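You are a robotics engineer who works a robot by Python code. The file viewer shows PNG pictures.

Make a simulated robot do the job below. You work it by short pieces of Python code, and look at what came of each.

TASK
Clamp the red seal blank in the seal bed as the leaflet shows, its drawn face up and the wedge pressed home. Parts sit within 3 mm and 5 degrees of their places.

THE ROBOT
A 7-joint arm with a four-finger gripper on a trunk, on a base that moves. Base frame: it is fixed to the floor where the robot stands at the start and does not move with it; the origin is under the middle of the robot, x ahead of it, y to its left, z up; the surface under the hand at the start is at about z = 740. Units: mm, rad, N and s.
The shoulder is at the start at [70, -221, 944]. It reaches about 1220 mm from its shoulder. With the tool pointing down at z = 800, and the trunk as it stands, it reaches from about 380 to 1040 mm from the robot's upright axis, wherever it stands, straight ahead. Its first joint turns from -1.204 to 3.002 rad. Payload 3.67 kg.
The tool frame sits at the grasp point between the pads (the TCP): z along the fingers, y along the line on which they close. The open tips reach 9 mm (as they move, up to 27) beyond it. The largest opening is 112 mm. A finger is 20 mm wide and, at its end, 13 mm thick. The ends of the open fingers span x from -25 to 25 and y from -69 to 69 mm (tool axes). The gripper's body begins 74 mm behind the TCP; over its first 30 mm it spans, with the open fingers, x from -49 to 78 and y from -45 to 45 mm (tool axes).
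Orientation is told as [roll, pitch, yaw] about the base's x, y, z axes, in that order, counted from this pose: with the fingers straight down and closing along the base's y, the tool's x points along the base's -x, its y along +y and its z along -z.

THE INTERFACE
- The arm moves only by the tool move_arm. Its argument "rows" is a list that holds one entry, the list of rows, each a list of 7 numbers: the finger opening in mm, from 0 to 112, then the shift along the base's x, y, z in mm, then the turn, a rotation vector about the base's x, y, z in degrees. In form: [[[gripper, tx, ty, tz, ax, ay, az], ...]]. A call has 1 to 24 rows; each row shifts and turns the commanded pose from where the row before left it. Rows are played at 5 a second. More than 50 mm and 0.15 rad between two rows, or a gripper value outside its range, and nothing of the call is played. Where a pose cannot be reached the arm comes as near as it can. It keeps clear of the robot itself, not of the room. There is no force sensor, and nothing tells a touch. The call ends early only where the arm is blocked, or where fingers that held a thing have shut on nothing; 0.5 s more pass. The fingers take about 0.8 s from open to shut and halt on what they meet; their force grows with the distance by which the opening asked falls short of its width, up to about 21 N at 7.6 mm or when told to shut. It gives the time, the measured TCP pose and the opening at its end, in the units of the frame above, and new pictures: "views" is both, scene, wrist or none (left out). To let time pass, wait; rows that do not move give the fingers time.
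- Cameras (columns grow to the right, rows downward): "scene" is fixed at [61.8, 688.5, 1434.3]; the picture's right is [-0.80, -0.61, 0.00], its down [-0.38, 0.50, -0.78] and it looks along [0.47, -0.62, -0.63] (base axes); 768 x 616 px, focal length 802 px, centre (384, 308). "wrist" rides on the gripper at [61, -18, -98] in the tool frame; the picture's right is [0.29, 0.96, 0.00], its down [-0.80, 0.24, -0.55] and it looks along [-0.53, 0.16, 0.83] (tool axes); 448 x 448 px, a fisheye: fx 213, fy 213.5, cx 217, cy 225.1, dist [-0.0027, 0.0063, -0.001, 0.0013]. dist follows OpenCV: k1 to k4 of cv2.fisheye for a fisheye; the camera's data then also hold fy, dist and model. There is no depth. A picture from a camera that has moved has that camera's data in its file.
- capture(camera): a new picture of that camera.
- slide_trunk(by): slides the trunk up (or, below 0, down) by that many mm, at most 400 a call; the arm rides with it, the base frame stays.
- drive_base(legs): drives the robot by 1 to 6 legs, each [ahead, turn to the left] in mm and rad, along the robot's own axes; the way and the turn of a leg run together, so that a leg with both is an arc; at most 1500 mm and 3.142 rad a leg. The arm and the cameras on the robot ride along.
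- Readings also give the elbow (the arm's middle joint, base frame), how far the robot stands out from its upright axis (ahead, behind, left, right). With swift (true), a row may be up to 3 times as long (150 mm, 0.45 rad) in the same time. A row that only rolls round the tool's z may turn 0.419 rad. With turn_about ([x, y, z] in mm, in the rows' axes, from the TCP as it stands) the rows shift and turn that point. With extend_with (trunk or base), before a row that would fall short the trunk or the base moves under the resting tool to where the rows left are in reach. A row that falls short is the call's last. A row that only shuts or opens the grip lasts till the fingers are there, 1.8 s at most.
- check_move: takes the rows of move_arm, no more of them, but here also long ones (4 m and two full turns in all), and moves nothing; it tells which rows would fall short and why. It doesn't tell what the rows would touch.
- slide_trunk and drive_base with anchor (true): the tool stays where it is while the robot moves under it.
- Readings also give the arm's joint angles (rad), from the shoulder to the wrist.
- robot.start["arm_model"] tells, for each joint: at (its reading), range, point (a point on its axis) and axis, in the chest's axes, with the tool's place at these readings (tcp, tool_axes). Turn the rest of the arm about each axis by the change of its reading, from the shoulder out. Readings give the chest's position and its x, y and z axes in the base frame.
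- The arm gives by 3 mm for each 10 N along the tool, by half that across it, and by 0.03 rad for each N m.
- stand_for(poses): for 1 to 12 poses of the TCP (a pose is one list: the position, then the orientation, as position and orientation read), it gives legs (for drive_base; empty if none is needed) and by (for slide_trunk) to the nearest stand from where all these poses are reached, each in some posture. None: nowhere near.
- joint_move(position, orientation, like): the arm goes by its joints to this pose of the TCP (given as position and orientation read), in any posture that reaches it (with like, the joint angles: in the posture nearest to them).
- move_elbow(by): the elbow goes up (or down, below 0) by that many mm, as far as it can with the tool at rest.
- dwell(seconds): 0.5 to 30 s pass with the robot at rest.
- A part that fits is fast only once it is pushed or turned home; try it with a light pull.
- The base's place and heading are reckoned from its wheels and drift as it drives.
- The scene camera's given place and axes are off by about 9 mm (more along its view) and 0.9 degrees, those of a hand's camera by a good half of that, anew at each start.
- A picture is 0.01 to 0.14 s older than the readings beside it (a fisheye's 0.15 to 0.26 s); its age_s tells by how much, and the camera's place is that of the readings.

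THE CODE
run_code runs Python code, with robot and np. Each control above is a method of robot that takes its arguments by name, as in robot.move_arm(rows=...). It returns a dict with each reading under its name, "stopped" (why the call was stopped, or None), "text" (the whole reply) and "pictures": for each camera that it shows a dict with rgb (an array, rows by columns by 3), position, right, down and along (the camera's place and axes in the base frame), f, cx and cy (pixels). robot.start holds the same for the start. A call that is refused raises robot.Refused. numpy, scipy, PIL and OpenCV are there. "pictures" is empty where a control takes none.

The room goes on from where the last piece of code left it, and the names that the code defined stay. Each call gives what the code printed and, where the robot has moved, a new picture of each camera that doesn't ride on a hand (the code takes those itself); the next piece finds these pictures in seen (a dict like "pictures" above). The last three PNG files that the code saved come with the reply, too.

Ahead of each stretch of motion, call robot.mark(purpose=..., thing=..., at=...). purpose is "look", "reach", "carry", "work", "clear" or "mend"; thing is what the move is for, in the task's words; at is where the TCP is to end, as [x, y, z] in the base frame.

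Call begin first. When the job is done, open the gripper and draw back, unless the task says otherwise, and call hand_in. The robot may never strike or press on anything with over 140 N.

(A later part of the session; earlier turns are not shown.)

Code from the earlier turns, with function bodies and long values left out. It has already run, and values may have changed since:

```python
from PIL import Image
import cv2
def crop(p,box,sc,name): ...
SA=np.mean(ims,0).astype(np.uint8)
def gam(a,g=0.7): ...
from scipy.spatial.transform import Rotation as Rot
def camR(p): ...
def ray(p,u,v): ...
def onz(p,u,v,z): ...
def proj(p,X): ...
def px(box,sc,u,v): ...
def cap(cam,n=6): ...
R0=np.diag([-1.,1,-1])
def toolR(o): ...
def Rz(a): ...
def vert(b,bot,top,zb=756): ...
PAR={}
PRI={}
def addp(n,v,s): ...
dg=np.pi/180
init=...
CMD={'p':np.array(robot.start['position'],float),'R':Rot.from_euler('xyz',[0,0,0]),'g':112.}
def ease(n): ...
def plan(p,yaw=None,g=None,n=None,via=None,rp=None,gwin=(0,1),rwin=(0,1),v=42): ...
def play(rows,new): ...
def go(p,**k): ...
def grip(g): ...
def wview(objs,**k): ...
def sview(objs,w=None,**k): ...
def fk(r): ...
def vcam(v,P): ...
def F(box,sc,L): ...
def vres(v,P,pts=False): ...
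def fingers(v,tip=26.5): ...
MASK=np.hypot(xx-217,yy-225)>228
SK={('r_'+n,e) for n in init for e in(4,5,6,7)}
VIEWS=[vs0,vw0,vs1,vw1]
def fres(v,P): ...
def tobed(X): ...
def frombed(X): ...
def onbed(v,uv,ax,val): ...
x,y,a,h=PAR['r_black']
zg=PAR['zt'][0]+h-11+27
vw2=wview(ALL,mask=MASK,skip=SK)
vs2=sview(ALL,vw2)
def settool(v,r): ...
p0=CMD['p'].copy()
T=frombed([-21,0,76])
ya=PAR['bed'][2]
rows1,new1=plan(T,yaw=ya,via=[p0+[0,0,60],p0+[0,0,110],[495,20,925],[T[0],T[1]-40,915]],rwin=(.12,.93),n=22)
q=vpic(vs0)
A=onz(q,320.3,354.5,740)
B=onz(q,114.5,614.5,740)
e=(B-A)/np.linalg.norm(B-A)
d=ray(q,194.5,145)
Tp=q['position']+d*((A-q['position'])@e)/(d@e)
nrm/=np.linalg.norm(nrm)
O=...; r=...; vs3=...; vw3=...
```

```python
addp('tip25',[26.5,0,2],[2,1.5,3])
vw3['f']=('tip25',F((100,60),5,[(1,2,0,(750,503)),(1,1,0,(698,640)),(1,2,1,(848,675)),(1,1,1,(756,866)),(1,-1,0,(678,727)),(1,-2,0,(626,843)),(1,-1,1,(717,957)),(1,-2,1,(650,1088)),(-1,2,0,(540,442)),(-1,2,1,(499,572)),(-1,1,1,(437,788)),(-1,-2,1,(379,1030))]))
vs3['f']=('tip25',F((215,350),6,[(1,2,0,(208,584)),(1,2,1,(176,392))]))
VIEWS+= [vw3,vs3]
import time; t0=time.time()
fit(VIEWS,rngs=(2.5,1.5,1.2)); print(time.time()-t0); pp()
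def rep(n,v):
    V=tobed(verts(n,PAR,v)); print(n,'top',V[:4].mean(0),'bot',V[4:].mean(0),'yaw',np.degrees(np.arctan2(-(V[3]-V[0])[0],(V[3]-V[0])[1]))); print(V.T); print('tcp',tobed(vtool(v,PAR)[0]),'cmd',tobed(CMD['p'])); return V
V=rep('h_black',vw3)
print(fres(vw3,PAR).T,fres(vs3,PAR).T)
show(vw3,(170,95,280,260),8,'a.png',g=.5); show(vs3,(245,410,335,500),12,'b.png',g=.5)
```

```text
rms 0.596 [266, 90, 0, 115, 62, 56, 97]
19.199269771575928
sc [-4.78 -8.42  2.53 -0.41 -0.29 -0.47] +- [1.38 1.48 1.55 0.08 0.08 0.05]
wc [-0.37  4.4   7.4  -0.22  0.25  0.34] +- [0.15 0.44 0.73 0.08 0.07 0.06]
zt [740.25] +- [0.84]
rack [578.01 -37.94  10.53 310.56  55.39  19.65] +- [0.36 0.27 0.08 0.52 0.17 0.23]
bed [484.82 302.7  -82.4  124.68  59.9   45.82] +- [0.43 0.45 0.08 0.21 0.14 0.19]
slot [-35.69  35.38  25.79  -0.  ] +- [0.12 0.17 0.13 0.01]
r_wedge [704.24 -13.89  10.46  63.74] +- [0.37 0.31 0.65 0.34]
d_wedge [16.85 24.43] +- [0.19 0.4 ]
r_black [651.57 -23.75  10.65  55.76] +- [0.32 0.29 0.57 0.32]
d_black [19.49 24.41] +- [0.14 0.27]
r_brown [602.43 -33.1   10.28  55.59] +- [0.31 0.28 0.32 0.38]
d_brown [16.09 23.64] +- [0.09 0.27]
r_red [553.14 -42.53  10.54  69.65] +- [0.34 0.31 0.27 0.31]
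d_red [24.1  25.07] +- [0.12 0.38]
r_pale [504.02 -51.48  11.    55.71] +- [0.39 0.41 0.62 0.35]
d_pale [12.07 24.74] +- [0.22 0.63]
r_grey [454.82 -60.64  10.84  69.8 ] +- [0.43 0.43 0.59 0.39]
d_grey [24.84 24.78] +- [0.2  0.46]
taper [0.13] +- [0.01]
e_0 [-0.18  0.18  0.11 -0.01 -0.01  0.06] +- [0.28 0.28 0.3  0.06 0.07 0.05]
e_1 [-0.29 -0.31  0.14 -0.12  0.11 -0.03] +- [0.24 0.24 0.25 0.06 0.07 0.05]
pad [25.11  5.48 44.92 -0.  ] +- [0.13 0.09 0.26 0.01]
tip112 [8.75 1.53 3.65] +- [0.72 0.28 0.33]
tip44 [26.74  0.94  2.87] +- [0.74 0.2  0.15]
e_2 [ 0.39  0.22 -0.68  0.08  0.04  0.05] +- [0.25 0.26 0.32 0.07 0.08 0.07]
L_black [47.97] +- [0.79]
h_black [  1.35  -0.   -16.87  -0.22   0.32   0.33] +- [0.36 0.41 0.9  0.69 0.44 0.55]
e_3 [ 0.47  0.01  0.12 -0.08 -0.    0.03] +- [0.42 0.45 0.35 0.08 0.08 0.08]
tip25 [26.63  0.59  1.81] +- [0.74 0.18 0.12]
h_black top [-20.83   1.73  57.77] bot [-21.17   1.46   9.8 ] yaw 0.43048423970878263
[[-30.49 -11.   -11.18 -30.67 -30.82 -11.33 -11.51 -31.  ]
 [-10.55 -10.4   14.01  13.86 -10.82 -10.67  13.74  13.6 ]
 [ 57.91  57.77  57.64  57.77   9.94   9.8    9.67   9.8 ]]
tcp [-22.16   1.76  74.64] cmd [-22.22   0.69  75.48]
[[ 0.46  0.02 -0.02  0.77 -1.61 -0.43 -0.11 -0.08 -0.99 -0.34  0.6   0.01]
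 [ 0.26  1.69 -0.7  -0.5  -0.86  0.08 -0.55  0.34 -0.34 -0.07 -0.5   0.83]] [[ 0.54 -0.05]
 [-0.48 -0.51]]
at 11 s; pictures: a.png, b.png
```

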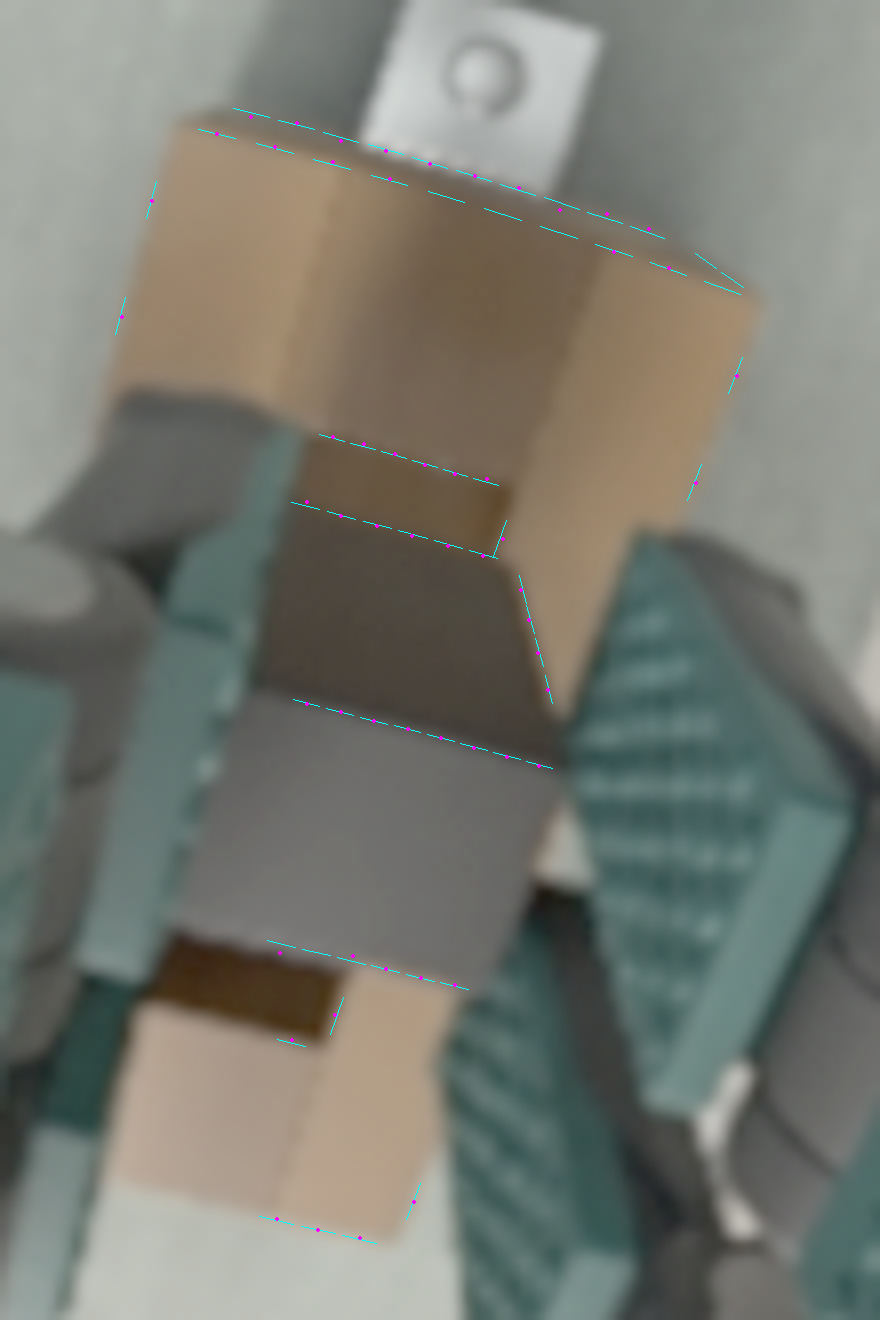

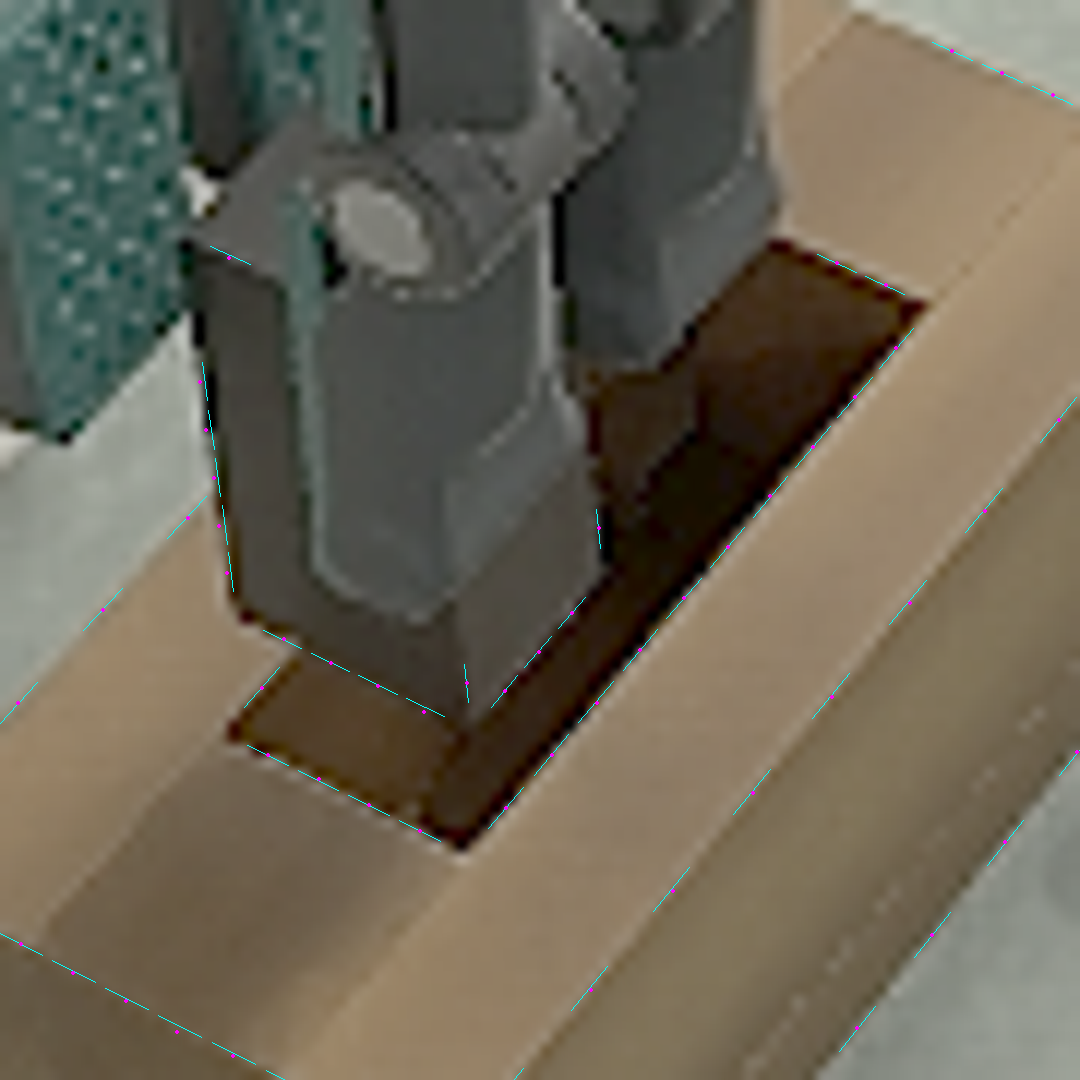

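```python
def dbed(d): return Rz(PAR['bed'][2])@np.array(d,float)
def look(O,r,free,rngs=(2.5,1.5,1.2),sk=None):
    w=wview(O,mask=MASK,skip=SK); settool(w,r); w['occ']=fingers(w)
    s=sview(O,w,skip=SK); s['w']=w['w']; s['occ']=fingers(s)
    fit([w,s],free=free+[w['e']],rngs=rngs); pp(*free,w['e']); return w,s
p=CMD['p']
r=go(p+dbed([-1,-1.5,-15]),via=[p+dbed([-.5,-1.5,-2]),p+dbed([-.7,-1.5,-6])],yaw=CMD['R'].as_euler('xyz')[2]-.2*dg,n=5)
vw4,vs4=look(O,r,['h_black']); V=rep('h_black',vw4)
show(vw4,(170,95,280,260),8,'a.png',g=.5); show(vs4,(245,410,335,500),12,'b.png',g=.5)
```

```text
t 12.2 pos [482.9, 325.7, 845.2] cmd [480.94 325.61 846.55] ori [  0.23   0.06 -82.74] cmd [  0.     0.   -82.68] w 25.2 stopped None
cam-tool [481.16 325.87 845.37] [  0.05   0.14 -82.7 ]
rms 0.62 [43, 79]
h_black [  1.62   0.02 -17.49   0.11  -0.     0.45] +- [0.39 0.37 0.86 0.81 0.83 0.64]
e_4 [0.06 0.   1.03 0.05 0.   0.05] +- [0.17 0.13 0.43 0.08 0.08 0.08]
h_black top [-21.66   0.04  43.18] bot [-21.79   0.25  -4.79] yaw 0.1818368031300925
[[-31.37 -11.88 -11.95 -31.45 -31.49 -12.   -12.08 -31.57]
 [-12.2  -12.14  12.28  12.21 -11.99 -11.93  12.49  12.42]
 [ 43.15  43.1   43.21  43.26  -4.82  -4.87  -4.77  -4.72]]
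tcp [-23.24  -0.02  60.67] cmd [-23.22  -0.81  60.48]
at 12 s; pictures: scene, a.png, b.png
```

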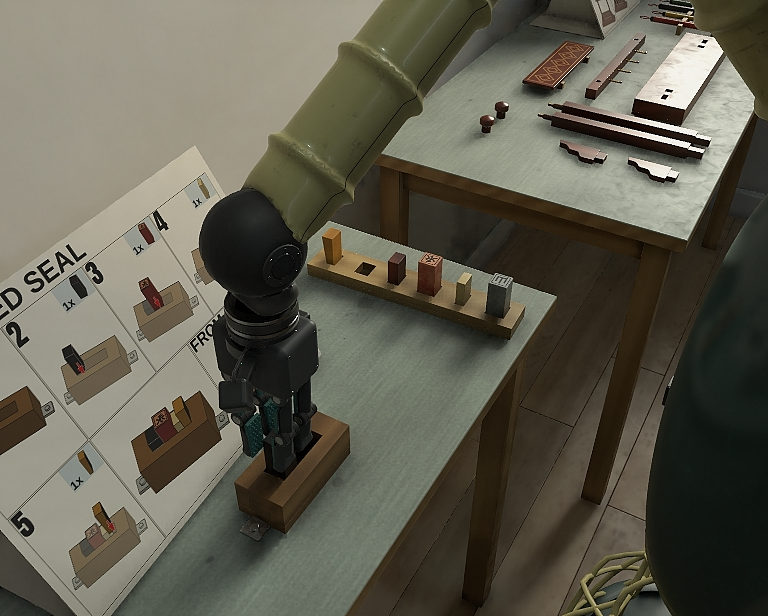

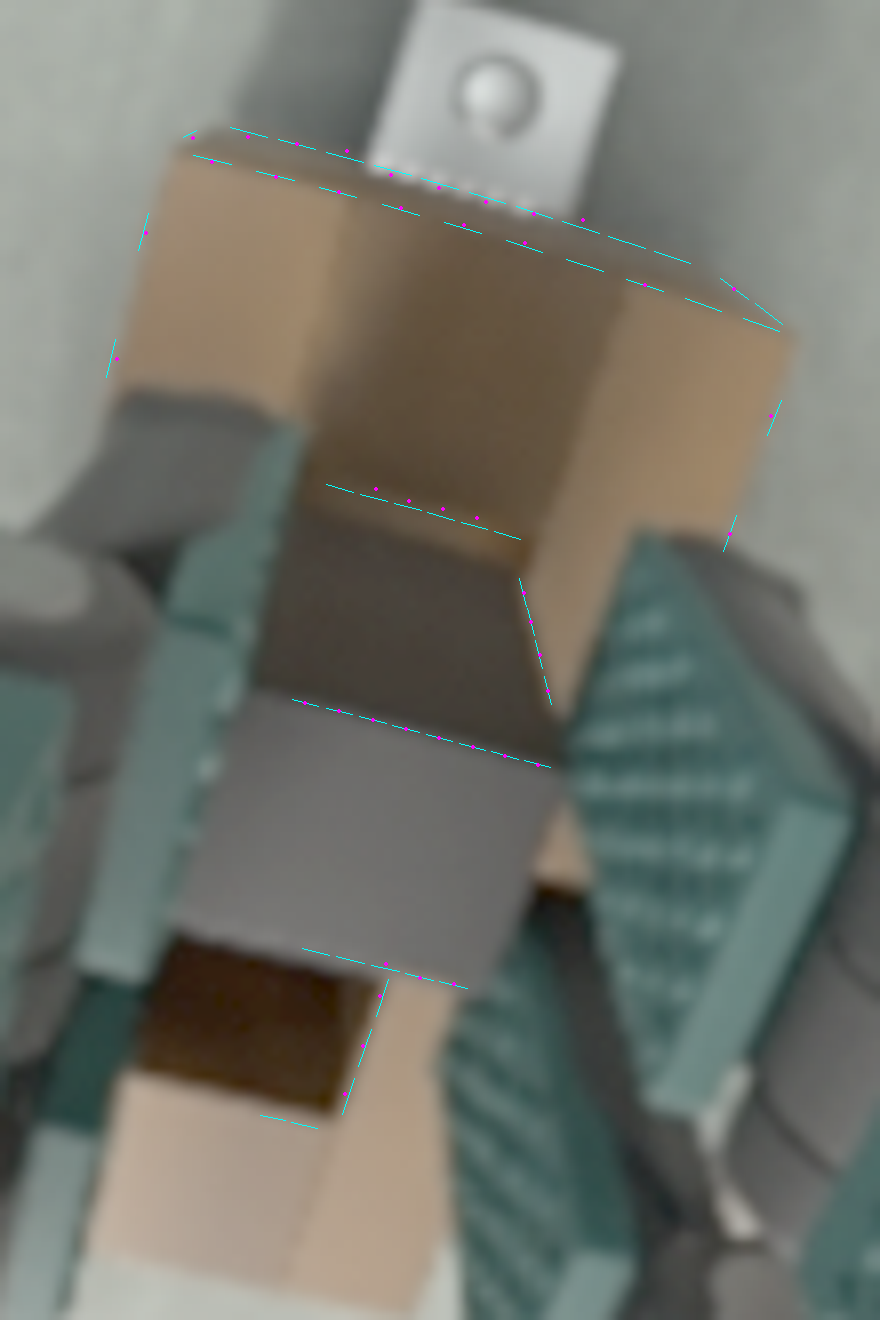

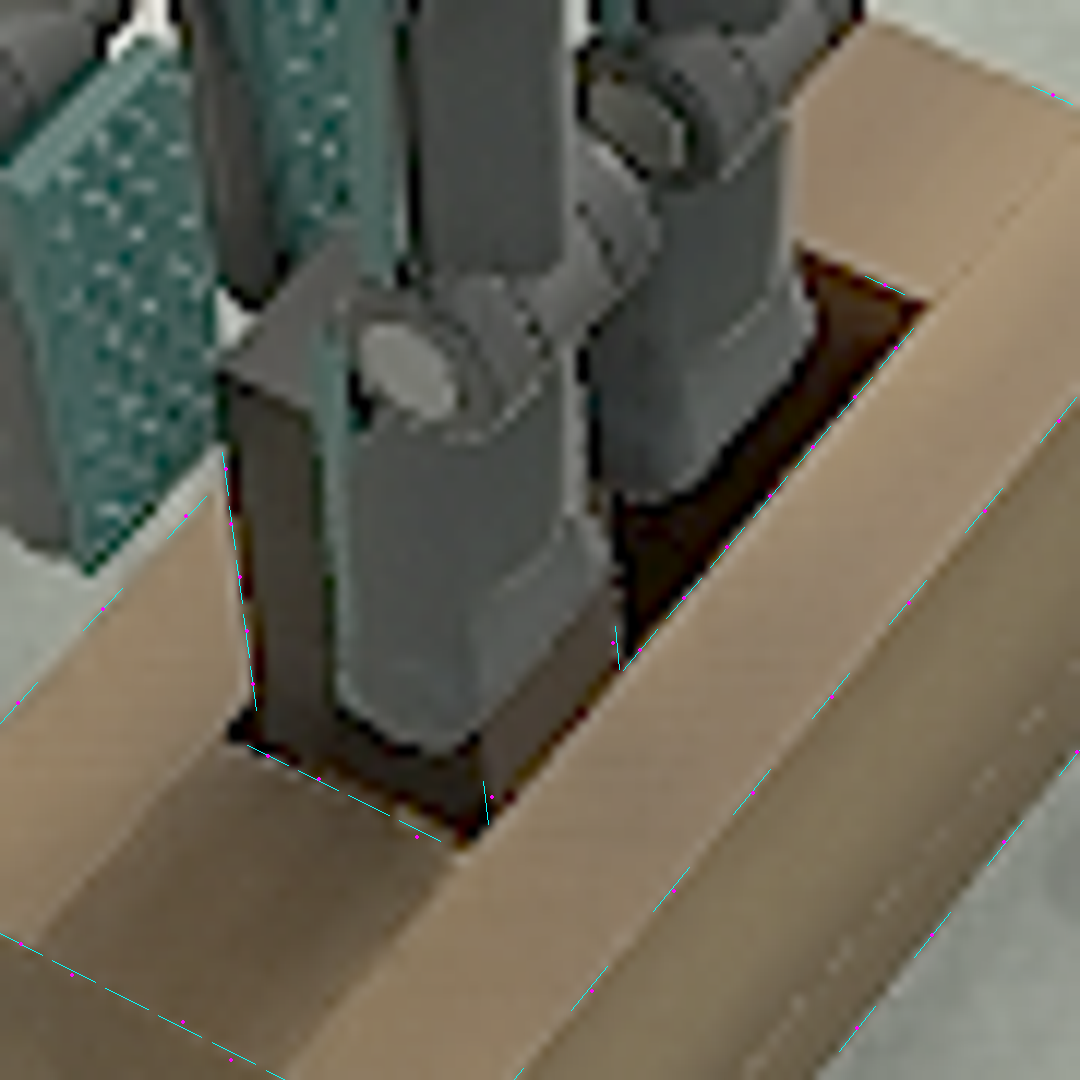

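```python
p=CMD['p']
r=go(p+dbed([-4.4,0,-28.8]),via=[p+dbed([-2,0,-22])],n=6)
vw5,vs5=look(O,r,['h_black']); V=rep('h_black',vw5)
show(vw5,(170,95,280,260),8,'a.png',g=.5); show(vs5,(245,410,335,500),12,'b.png',g=.5)
```

```text
t 13.8 pos [482.2, 330.1, 817.2] cmd [480.36 329.97 817.75] ori [  0.11   0.   -82.74] cmd [  0.     0.   -82.68] w 25.2 stopped None
cam-tool [479.88 329.23 819.62] [  0.    -0.01 -82.63]
rms 0.638 [39, 60]
h_black [  0.46   0.   -14.45  -0.36  -3.01   0.12] +- [0.52 1.   1.08 1.6  1.35 0.71]
e_5 [ 0.48 -1.09  0.31  0.02  0.01 -0.  ] +- [0.13 0.1  0.36 0.08 0.08 0.08]
h_black top [-25.76  -0.05  17.98] bot [-23.25  -0.31 -29.93] yaw -0.17842329254414213
[[-35.53 -16.06 -15.99 -35.45 -33.02 -13.55 -13.48 -32.94]
 [-12.23 -12.28  12.13  12.19 -12.49 -12.55  11.87  11.92]
 [ 17.53  18.55  18.42  17.4  -30.37 -29.35 -29.49 -30.5 ]]
tcp [-26.21  -0.06  32.43] cmd [-27.62  -0.81  31.68]
at 14 s; pictures: scene, a.png, b.png
```

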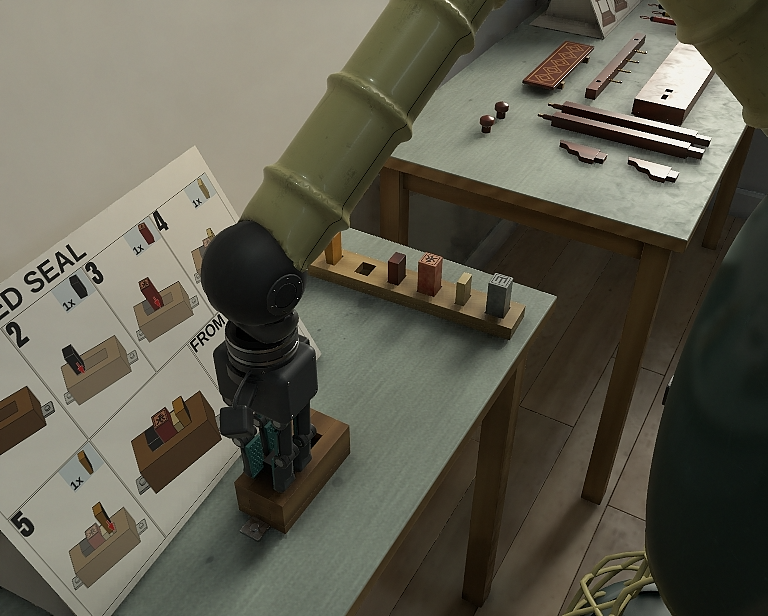

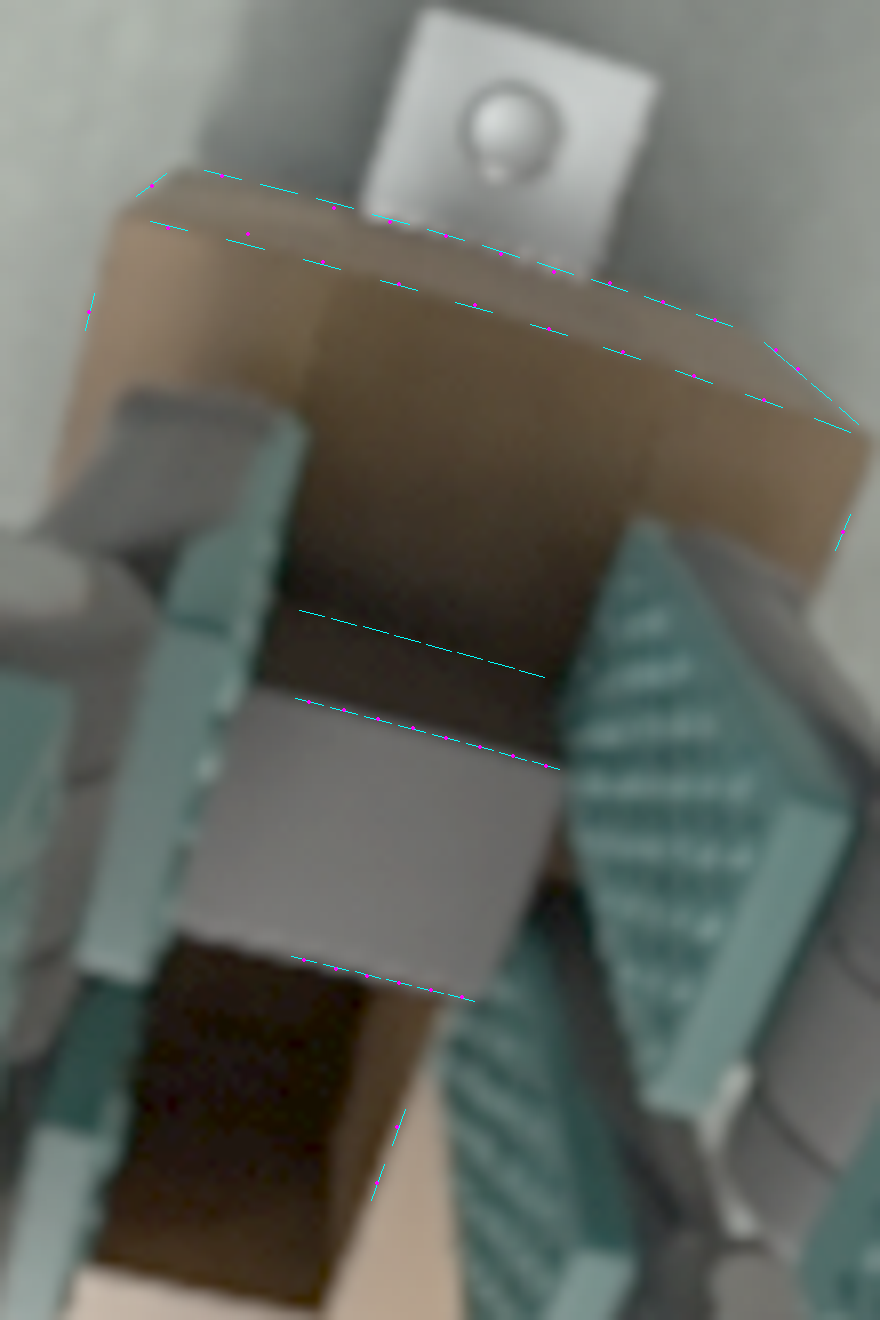

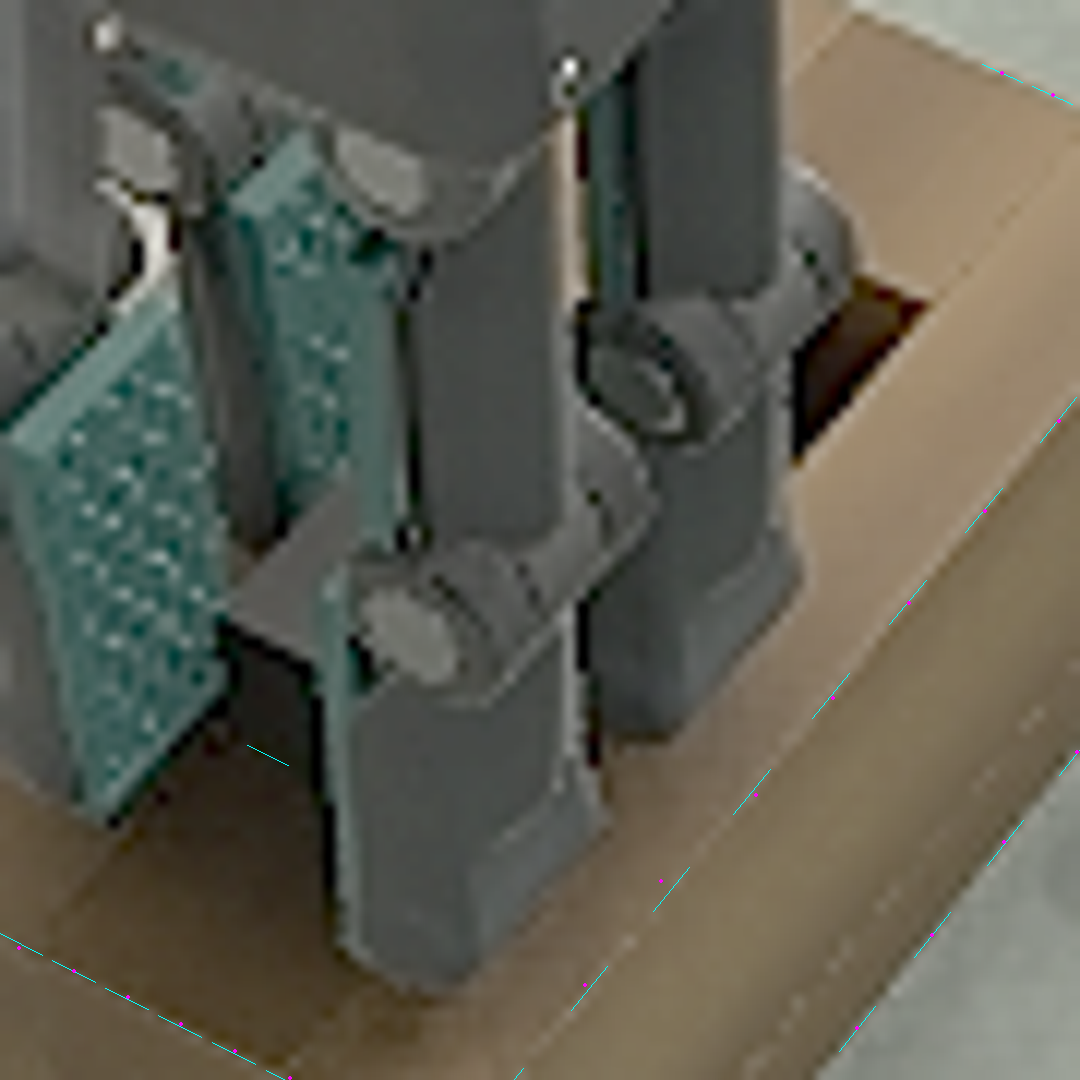

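```python
p=CMD['p'].copy()
robot.mark(purpose='clear',thing='black packer',at=list(p+[0,0,30]))
r=grip(42)
x,y,a,h=PAR['r_red']; G=np.array([x+.5,y,PAR['zt'][0]+h+15.7])
robot.mark(purpose='reach',thing='red seal blank',at=list(G))
r=go(G,yaw=10.5*dg,via=[p+[0,0,45],p+[0,-20,80],[495,90,900],G+[0,0,70],G+[0,0,35]],rwin=(.07,.88),n=21)
RK=['rack']+['r_'+n for n in('wedge','brown','red','pale','grey')]
addp('b_black',[-25.9,0,14.3,0,0,0],[2,1,2,2*dg,2*dg,2*dg])
vw6=wview(RK,mask=MASK,skip=SK); settool(vw6,r); vw6['occ']=fingers(vw6)
SK|={('b_'+n,e) for n in init for e in(4,5,6,7)}
vs6=sview(['bed','slot','b_black'],skip=SK)
fit([vw6,vs6],free=['b_black',vw6['e']]); pp('b_black',vw6['e'])
def intool(n,v):
    t,R=vtool(v,PAR); V=(verts(n,PAR,v)-t)@(R@R0); print(n,'top in tool',V[:4].mean(0),'tool-cmd',t-CMD['p'])
intool('r_red',vw6)
show(vw6,(100,60,340,300),4,'a.png'); show(vs6,(245,410,335,500),12,'b.png',g=.5)
```

```text
t 14.4 pos [482.2, 330.1, 817.0] cmd [480.36 329.97 817.75] ori [  0.11   0.   -82.74] cmd [  0.     0.   -82.68] w 42.3 stopped None
t 18.9 pos [553.9, -42.8, 826.2] cmd [553.64 -42.53 825.61] ori [-0.17  0.06 10.54] cmd [ 0.   0.  10.5] w 42.3 stopped None
cam-tool [552.4  -43.53 825.18] [-0.17  0.07 10.46]
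rms 0.748 [108, 115]
b_black [-25.75  -0.42  13.98   1.3   -0.67   1.36] +- [0.78 0.68 1.21 1.01 1.01 0.97]
e_6 [ 0.44 -0.71  0.38 -0.15  0.18 -0.09] +- [0.06 0.07 0.09 0.07 0.06 0.04]
r_red top in tool [ -0.33   1.3  -16.13] tool-cmd [ 0.12 -1.13  0.43]
at 19 s; pictures: scene, a.png, b.png
```

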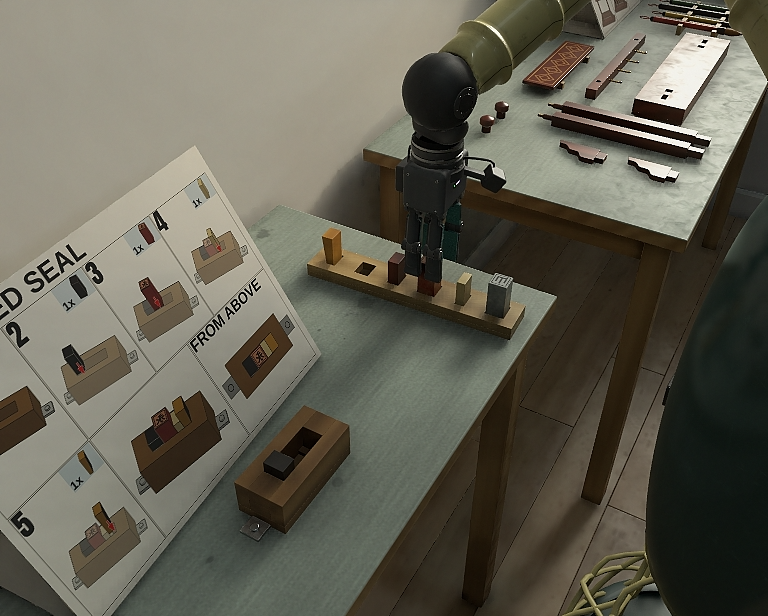

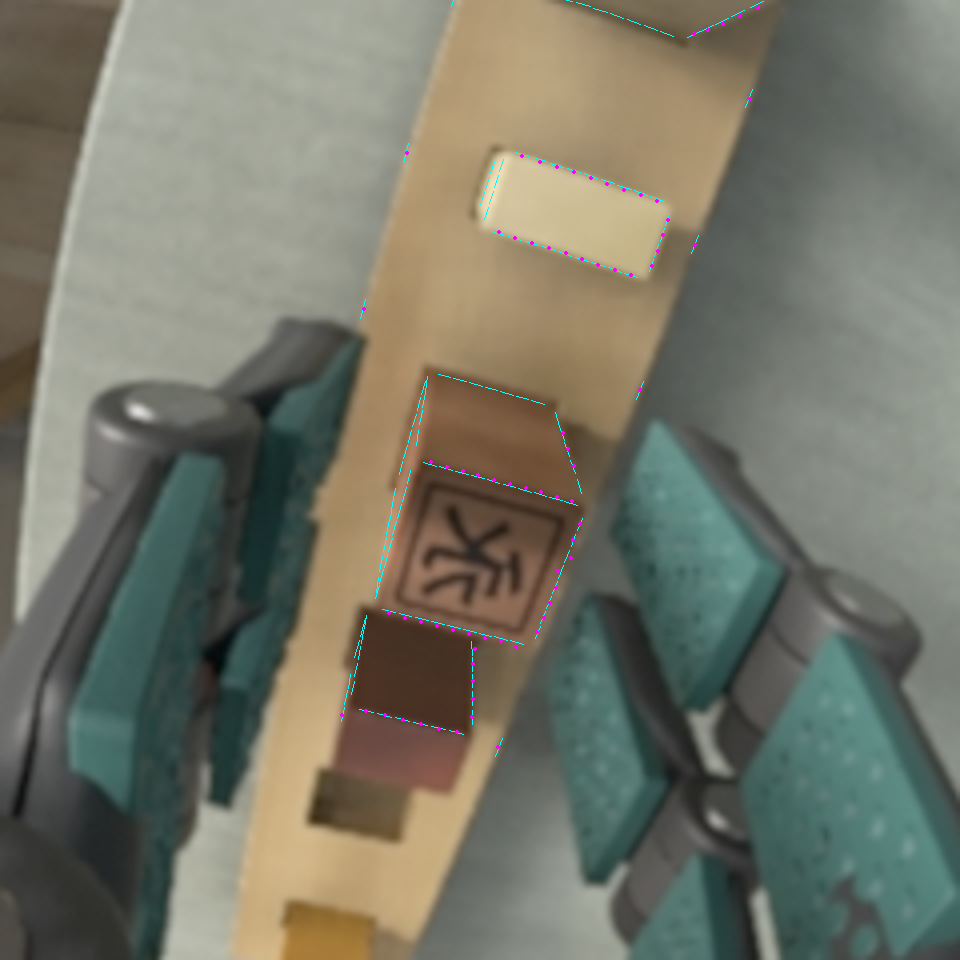

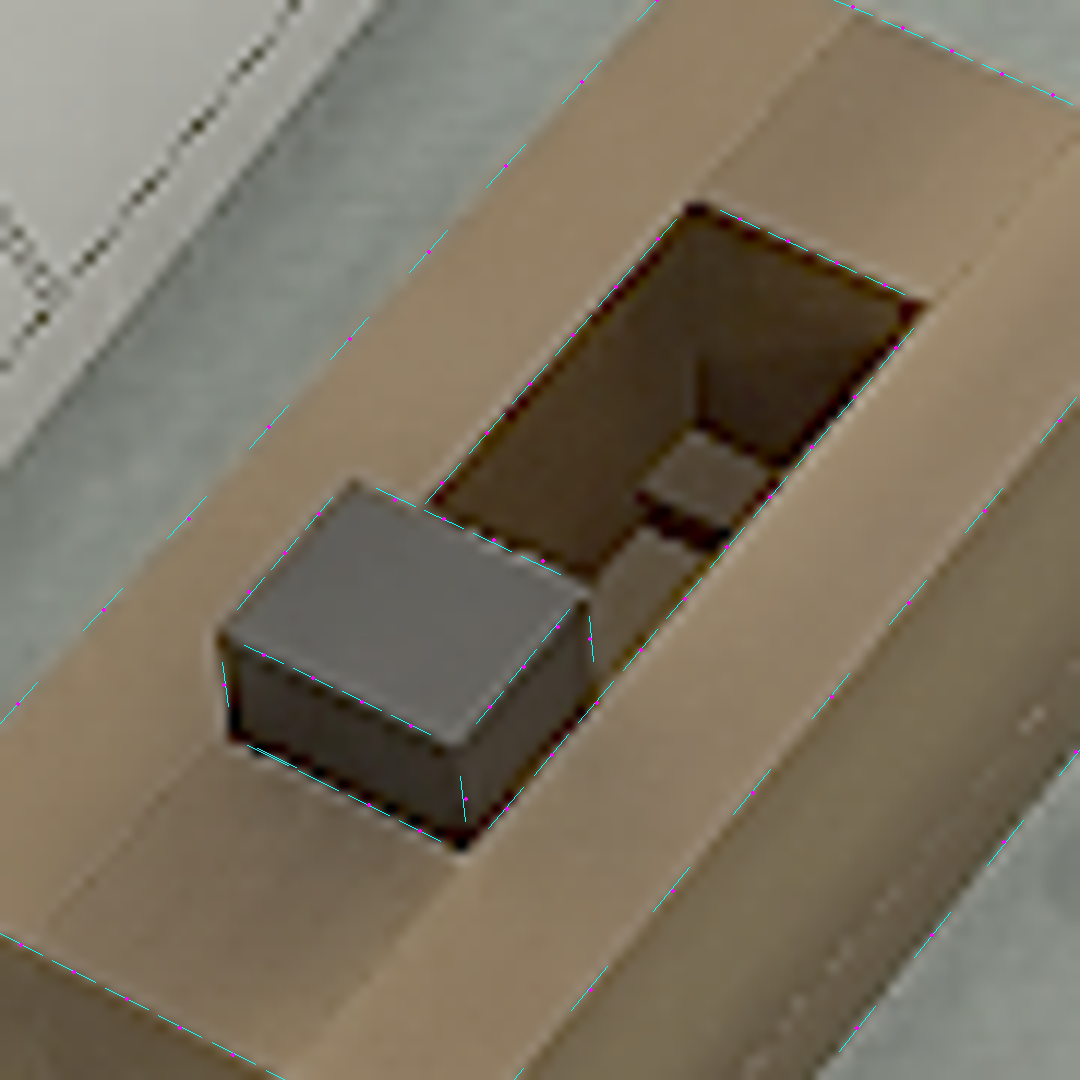

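```python
d=Rz(10.5*dg)@np.array([0,1.2,0])
r=play([[26,*map(float,d),0,0,0],[10,0,0,0,0,0,0]],dict(p=CMD['p']+d,g=10))
assert 22<r['width']<29
p0=CMD['p'].copy(); T=frombed([1,-0.8,86]); ya=-82.5*dg
robot.mark(purpose='carry',thing='red seal blank',at=list(frombed([-4,0,44])))
r=go(T,yaw=ya,via=[p0+[0,0,45],p0+[0,0,85],[500,80,915],[T[0]+4,T[1]-35,910]],rwin=(.1,.95),n=20)
addp('L_red',[62],[1]); addp('h_red',[-0.3,0,-16.1,0,0,0],[1,.5,.7,1.5*dg,1.5*dg,1*dg])
addp('b_black',[-25.75,-0.2,14.1,0,0,0],[.7,.5,.5,.2*dg,.2*dg,1.5*dg])
O=['bed','slot','b_black','h_red']
vw7,vs7=look(O,r,['h_red','b_black']); V=rep('h_red',vw7)
show(vw7,(170,95,280,260),8,'a.png',g=.5); show(vs7,(245,390,345,500),10,'b.png',g=.5)
def topview(v,z,ur=(-70,70),vr=(-35,35),sc=8):
    U,Vv=np.meshgrid(np.arange(ur[0],ur[1],1/sc),np.arange(vr[1],vr[0],-1/sc))
    uv=vproj(v,PAR,frombed(np.c_[U.ravel(),Vv.ravel(),np.full(U.size,z)])).astype(np.float32)
    return cv2.remap(gam(v['pic']['rgb']),uv[:,0].reshape(U.shape),uv[:,1].reshape(U.shape),cv2.INTER_CUBIC)
srcq=np.float32([px((210,295),10,*q) for q in[(148,705),(633,183),(832,502),(370,1042)]]); dq=np.float32([(60,40),(1060,40),(1060,520),(60,520)])
LEAF=cv2.warpPerspective(gam(SA),cv2.getPerspectiveTransform(srcq,dq),(1120,560),flags=cv2.INTER_CUBIC)
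Image.fromarray(np.vstack([LEAF,topview(vw7,V[:4,2].mean())])).save('c.png')
```

```text
t 19.6 pos [553.8, -42.0, 825.3] cmd [553.42 -41.35 825.61] ori [-0.06  0.06 10.54] cmd [ 0.   0.  10.5] w 25.3 stopped None
t 24.0 pos [484.1, 301.1, 873.5] cmd [484.16 301.6  872.07] ori [  0.11  -0.23 -82.62] cmd [  0.    0.  -82.5] w 25.3 stopped None
cam-tool [483.12 301.39 872.35] [  0.02  -0.13 -82.74]
rms 0.511 [56, 109]
h_red [  0.61  -0.1  -15.96  -0.2    0.64  -0.4 ] +- [0.2  0.28 0.49 0.38 0.14 0.39]
b_black [-25.78  -0.25  13.79  -0.01  -0.02   0.68] +- [0.2  0.15 0.33 0.2  0.2  0.78]
e_7 [ 1.05 -0.19 -0.22 -0.05 -0.04 -0.01] +- [0.15 0.14 0.23 0.08 0.08 0.08]
h_red top [ 2.19 -0.25 70.39] bot [ 1.75 -0.36  8.39] yaw -0.6883195701496021
[[-10.01  14.09  14.39  -9.71 -10.45  13.65  13.95 -10.15]
 [-12.64 -12.93  12.13  12.42 -12.75 -13.04  12.03  12.32]
 [ 70.5   70.33  70.28  70.45   8.5    8.33   8.29   8.46]]
tcp [ 1.52 -0.17 86.35] cmd [ 1.  -0.8 86. ]
at 24 s; pictures: scene, a.png, b.png, c.png
```

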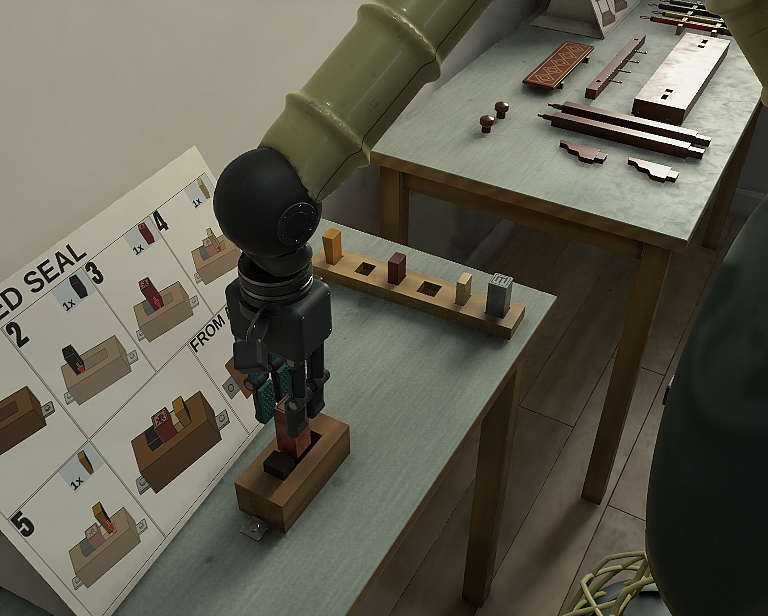

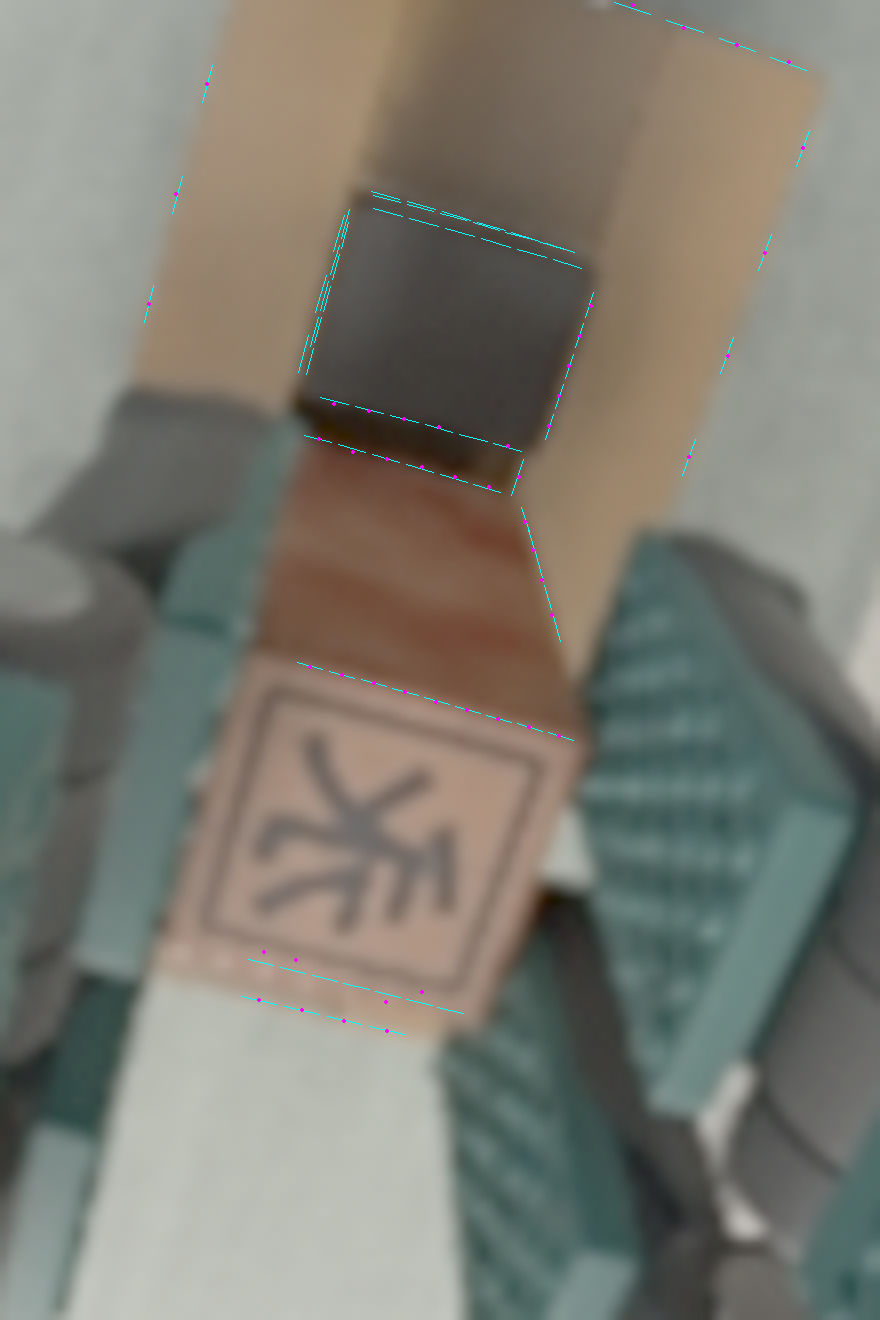

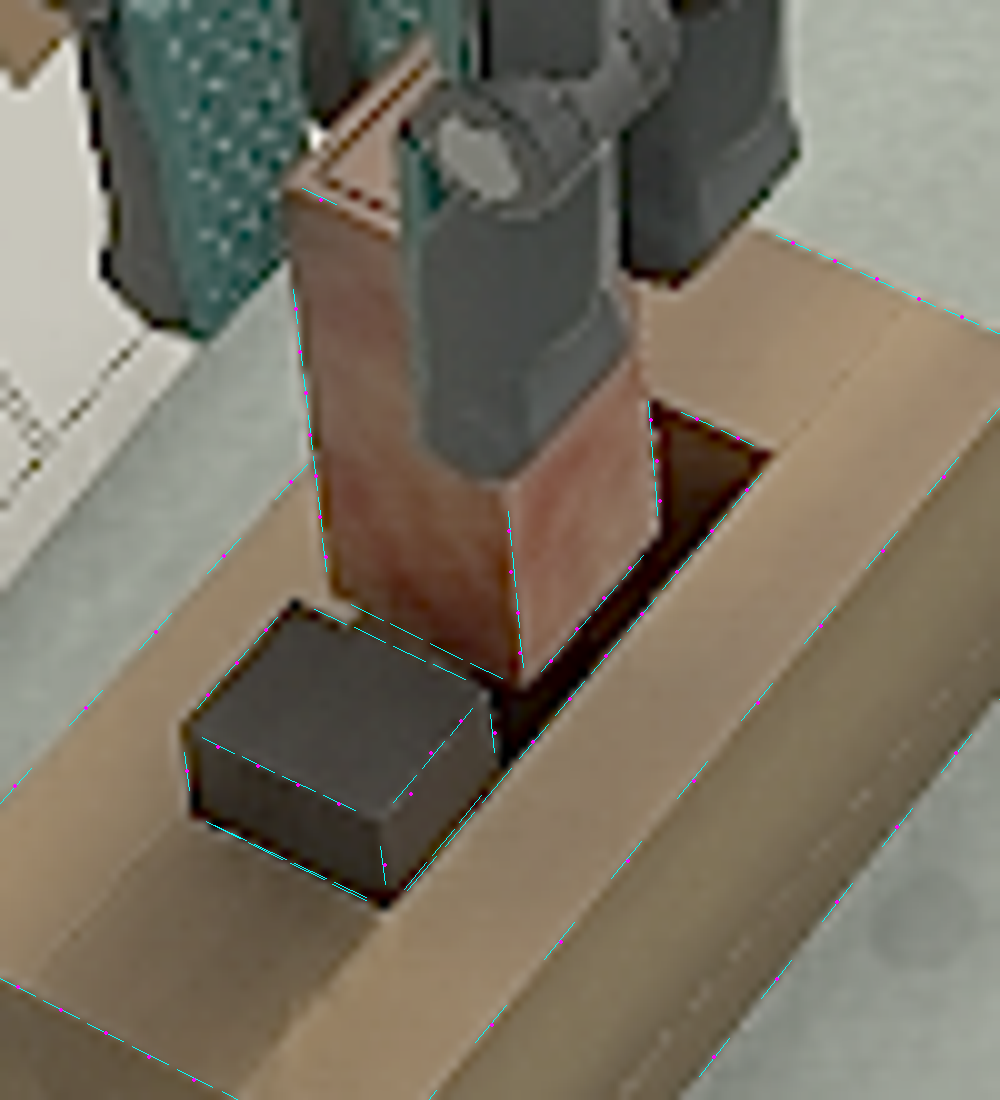

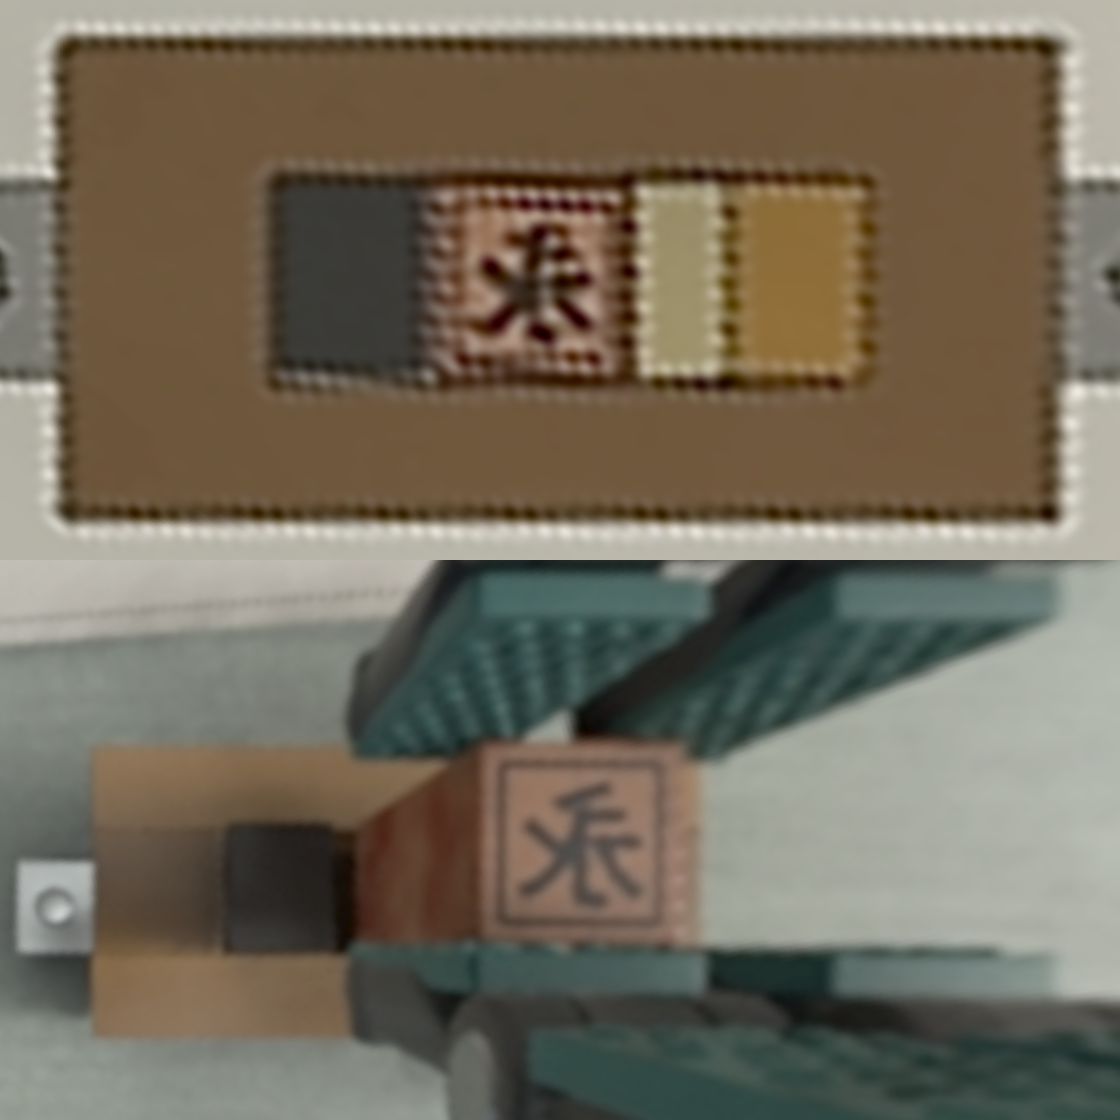

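```python
p=CMD['p']
r=go(p+dbed([-1.7,.35,-14]),via=[p+dbed([-.5,.35,-4])],yaw=CMD['R'].as_euler('xyz')[2]+.45*dg,n=4)
PRI['h_red']=(PAR['h_red'].copy(),np.array([.5,.3,.7,.5*dg,.7*dg,.5*dg]))
vw8,vs8=look(O,r,['h_red']); V=rep('h_red',vw8)
show(vw8,(170,95,280,260),8,'a.png',g=.5); show(vs8,(245,390,345,500),10,'b.png',g=.5)
```

```text
t 25.2 pos [484.6, 302.9, 858.2] cmd [484.28 303.33 858.07] ori [  0.    -0.17 -82.22] cmd [  0.     0.   -82.05] w 25.3 stopped None
cam-tool [484.11 302.91 857.04] [  0.05  -0.11 -82.11]
rms 0.496 [47, 96]
h_red [  0.98  -0.15 -17.49  -0.78   2.    -0.4 ] +- [0.19 0.21 0.45 0.37 0.41 0.35]
e_8 [ 0.18  0.13 -0.04 -0.01  0.   -0.02] +- [0.13 0.13 0.24 0.08 0.08 0.08]
h_red top [ 0.51 -0.37 54.17] bot [-1.49 -1.2  -7.79] yaw -0.16372089832504153
[[-11.57  12.52  12.59 -11.5  -13.57  10.52  10.59 -13.5 ]
 [-12.87 -12.95  12.12  12.2  -13.69 -13.77  11.3   11.37]
 [ 54.73  53.95  53.62  54.4   -7.23  -8.01  -8.34  -7.57]]
tcp [-0.52 -0.24 71.66] cmd [-0.7  -0.45 72.  ]
at 25 s; pictures: scene, a.png, b.png
```

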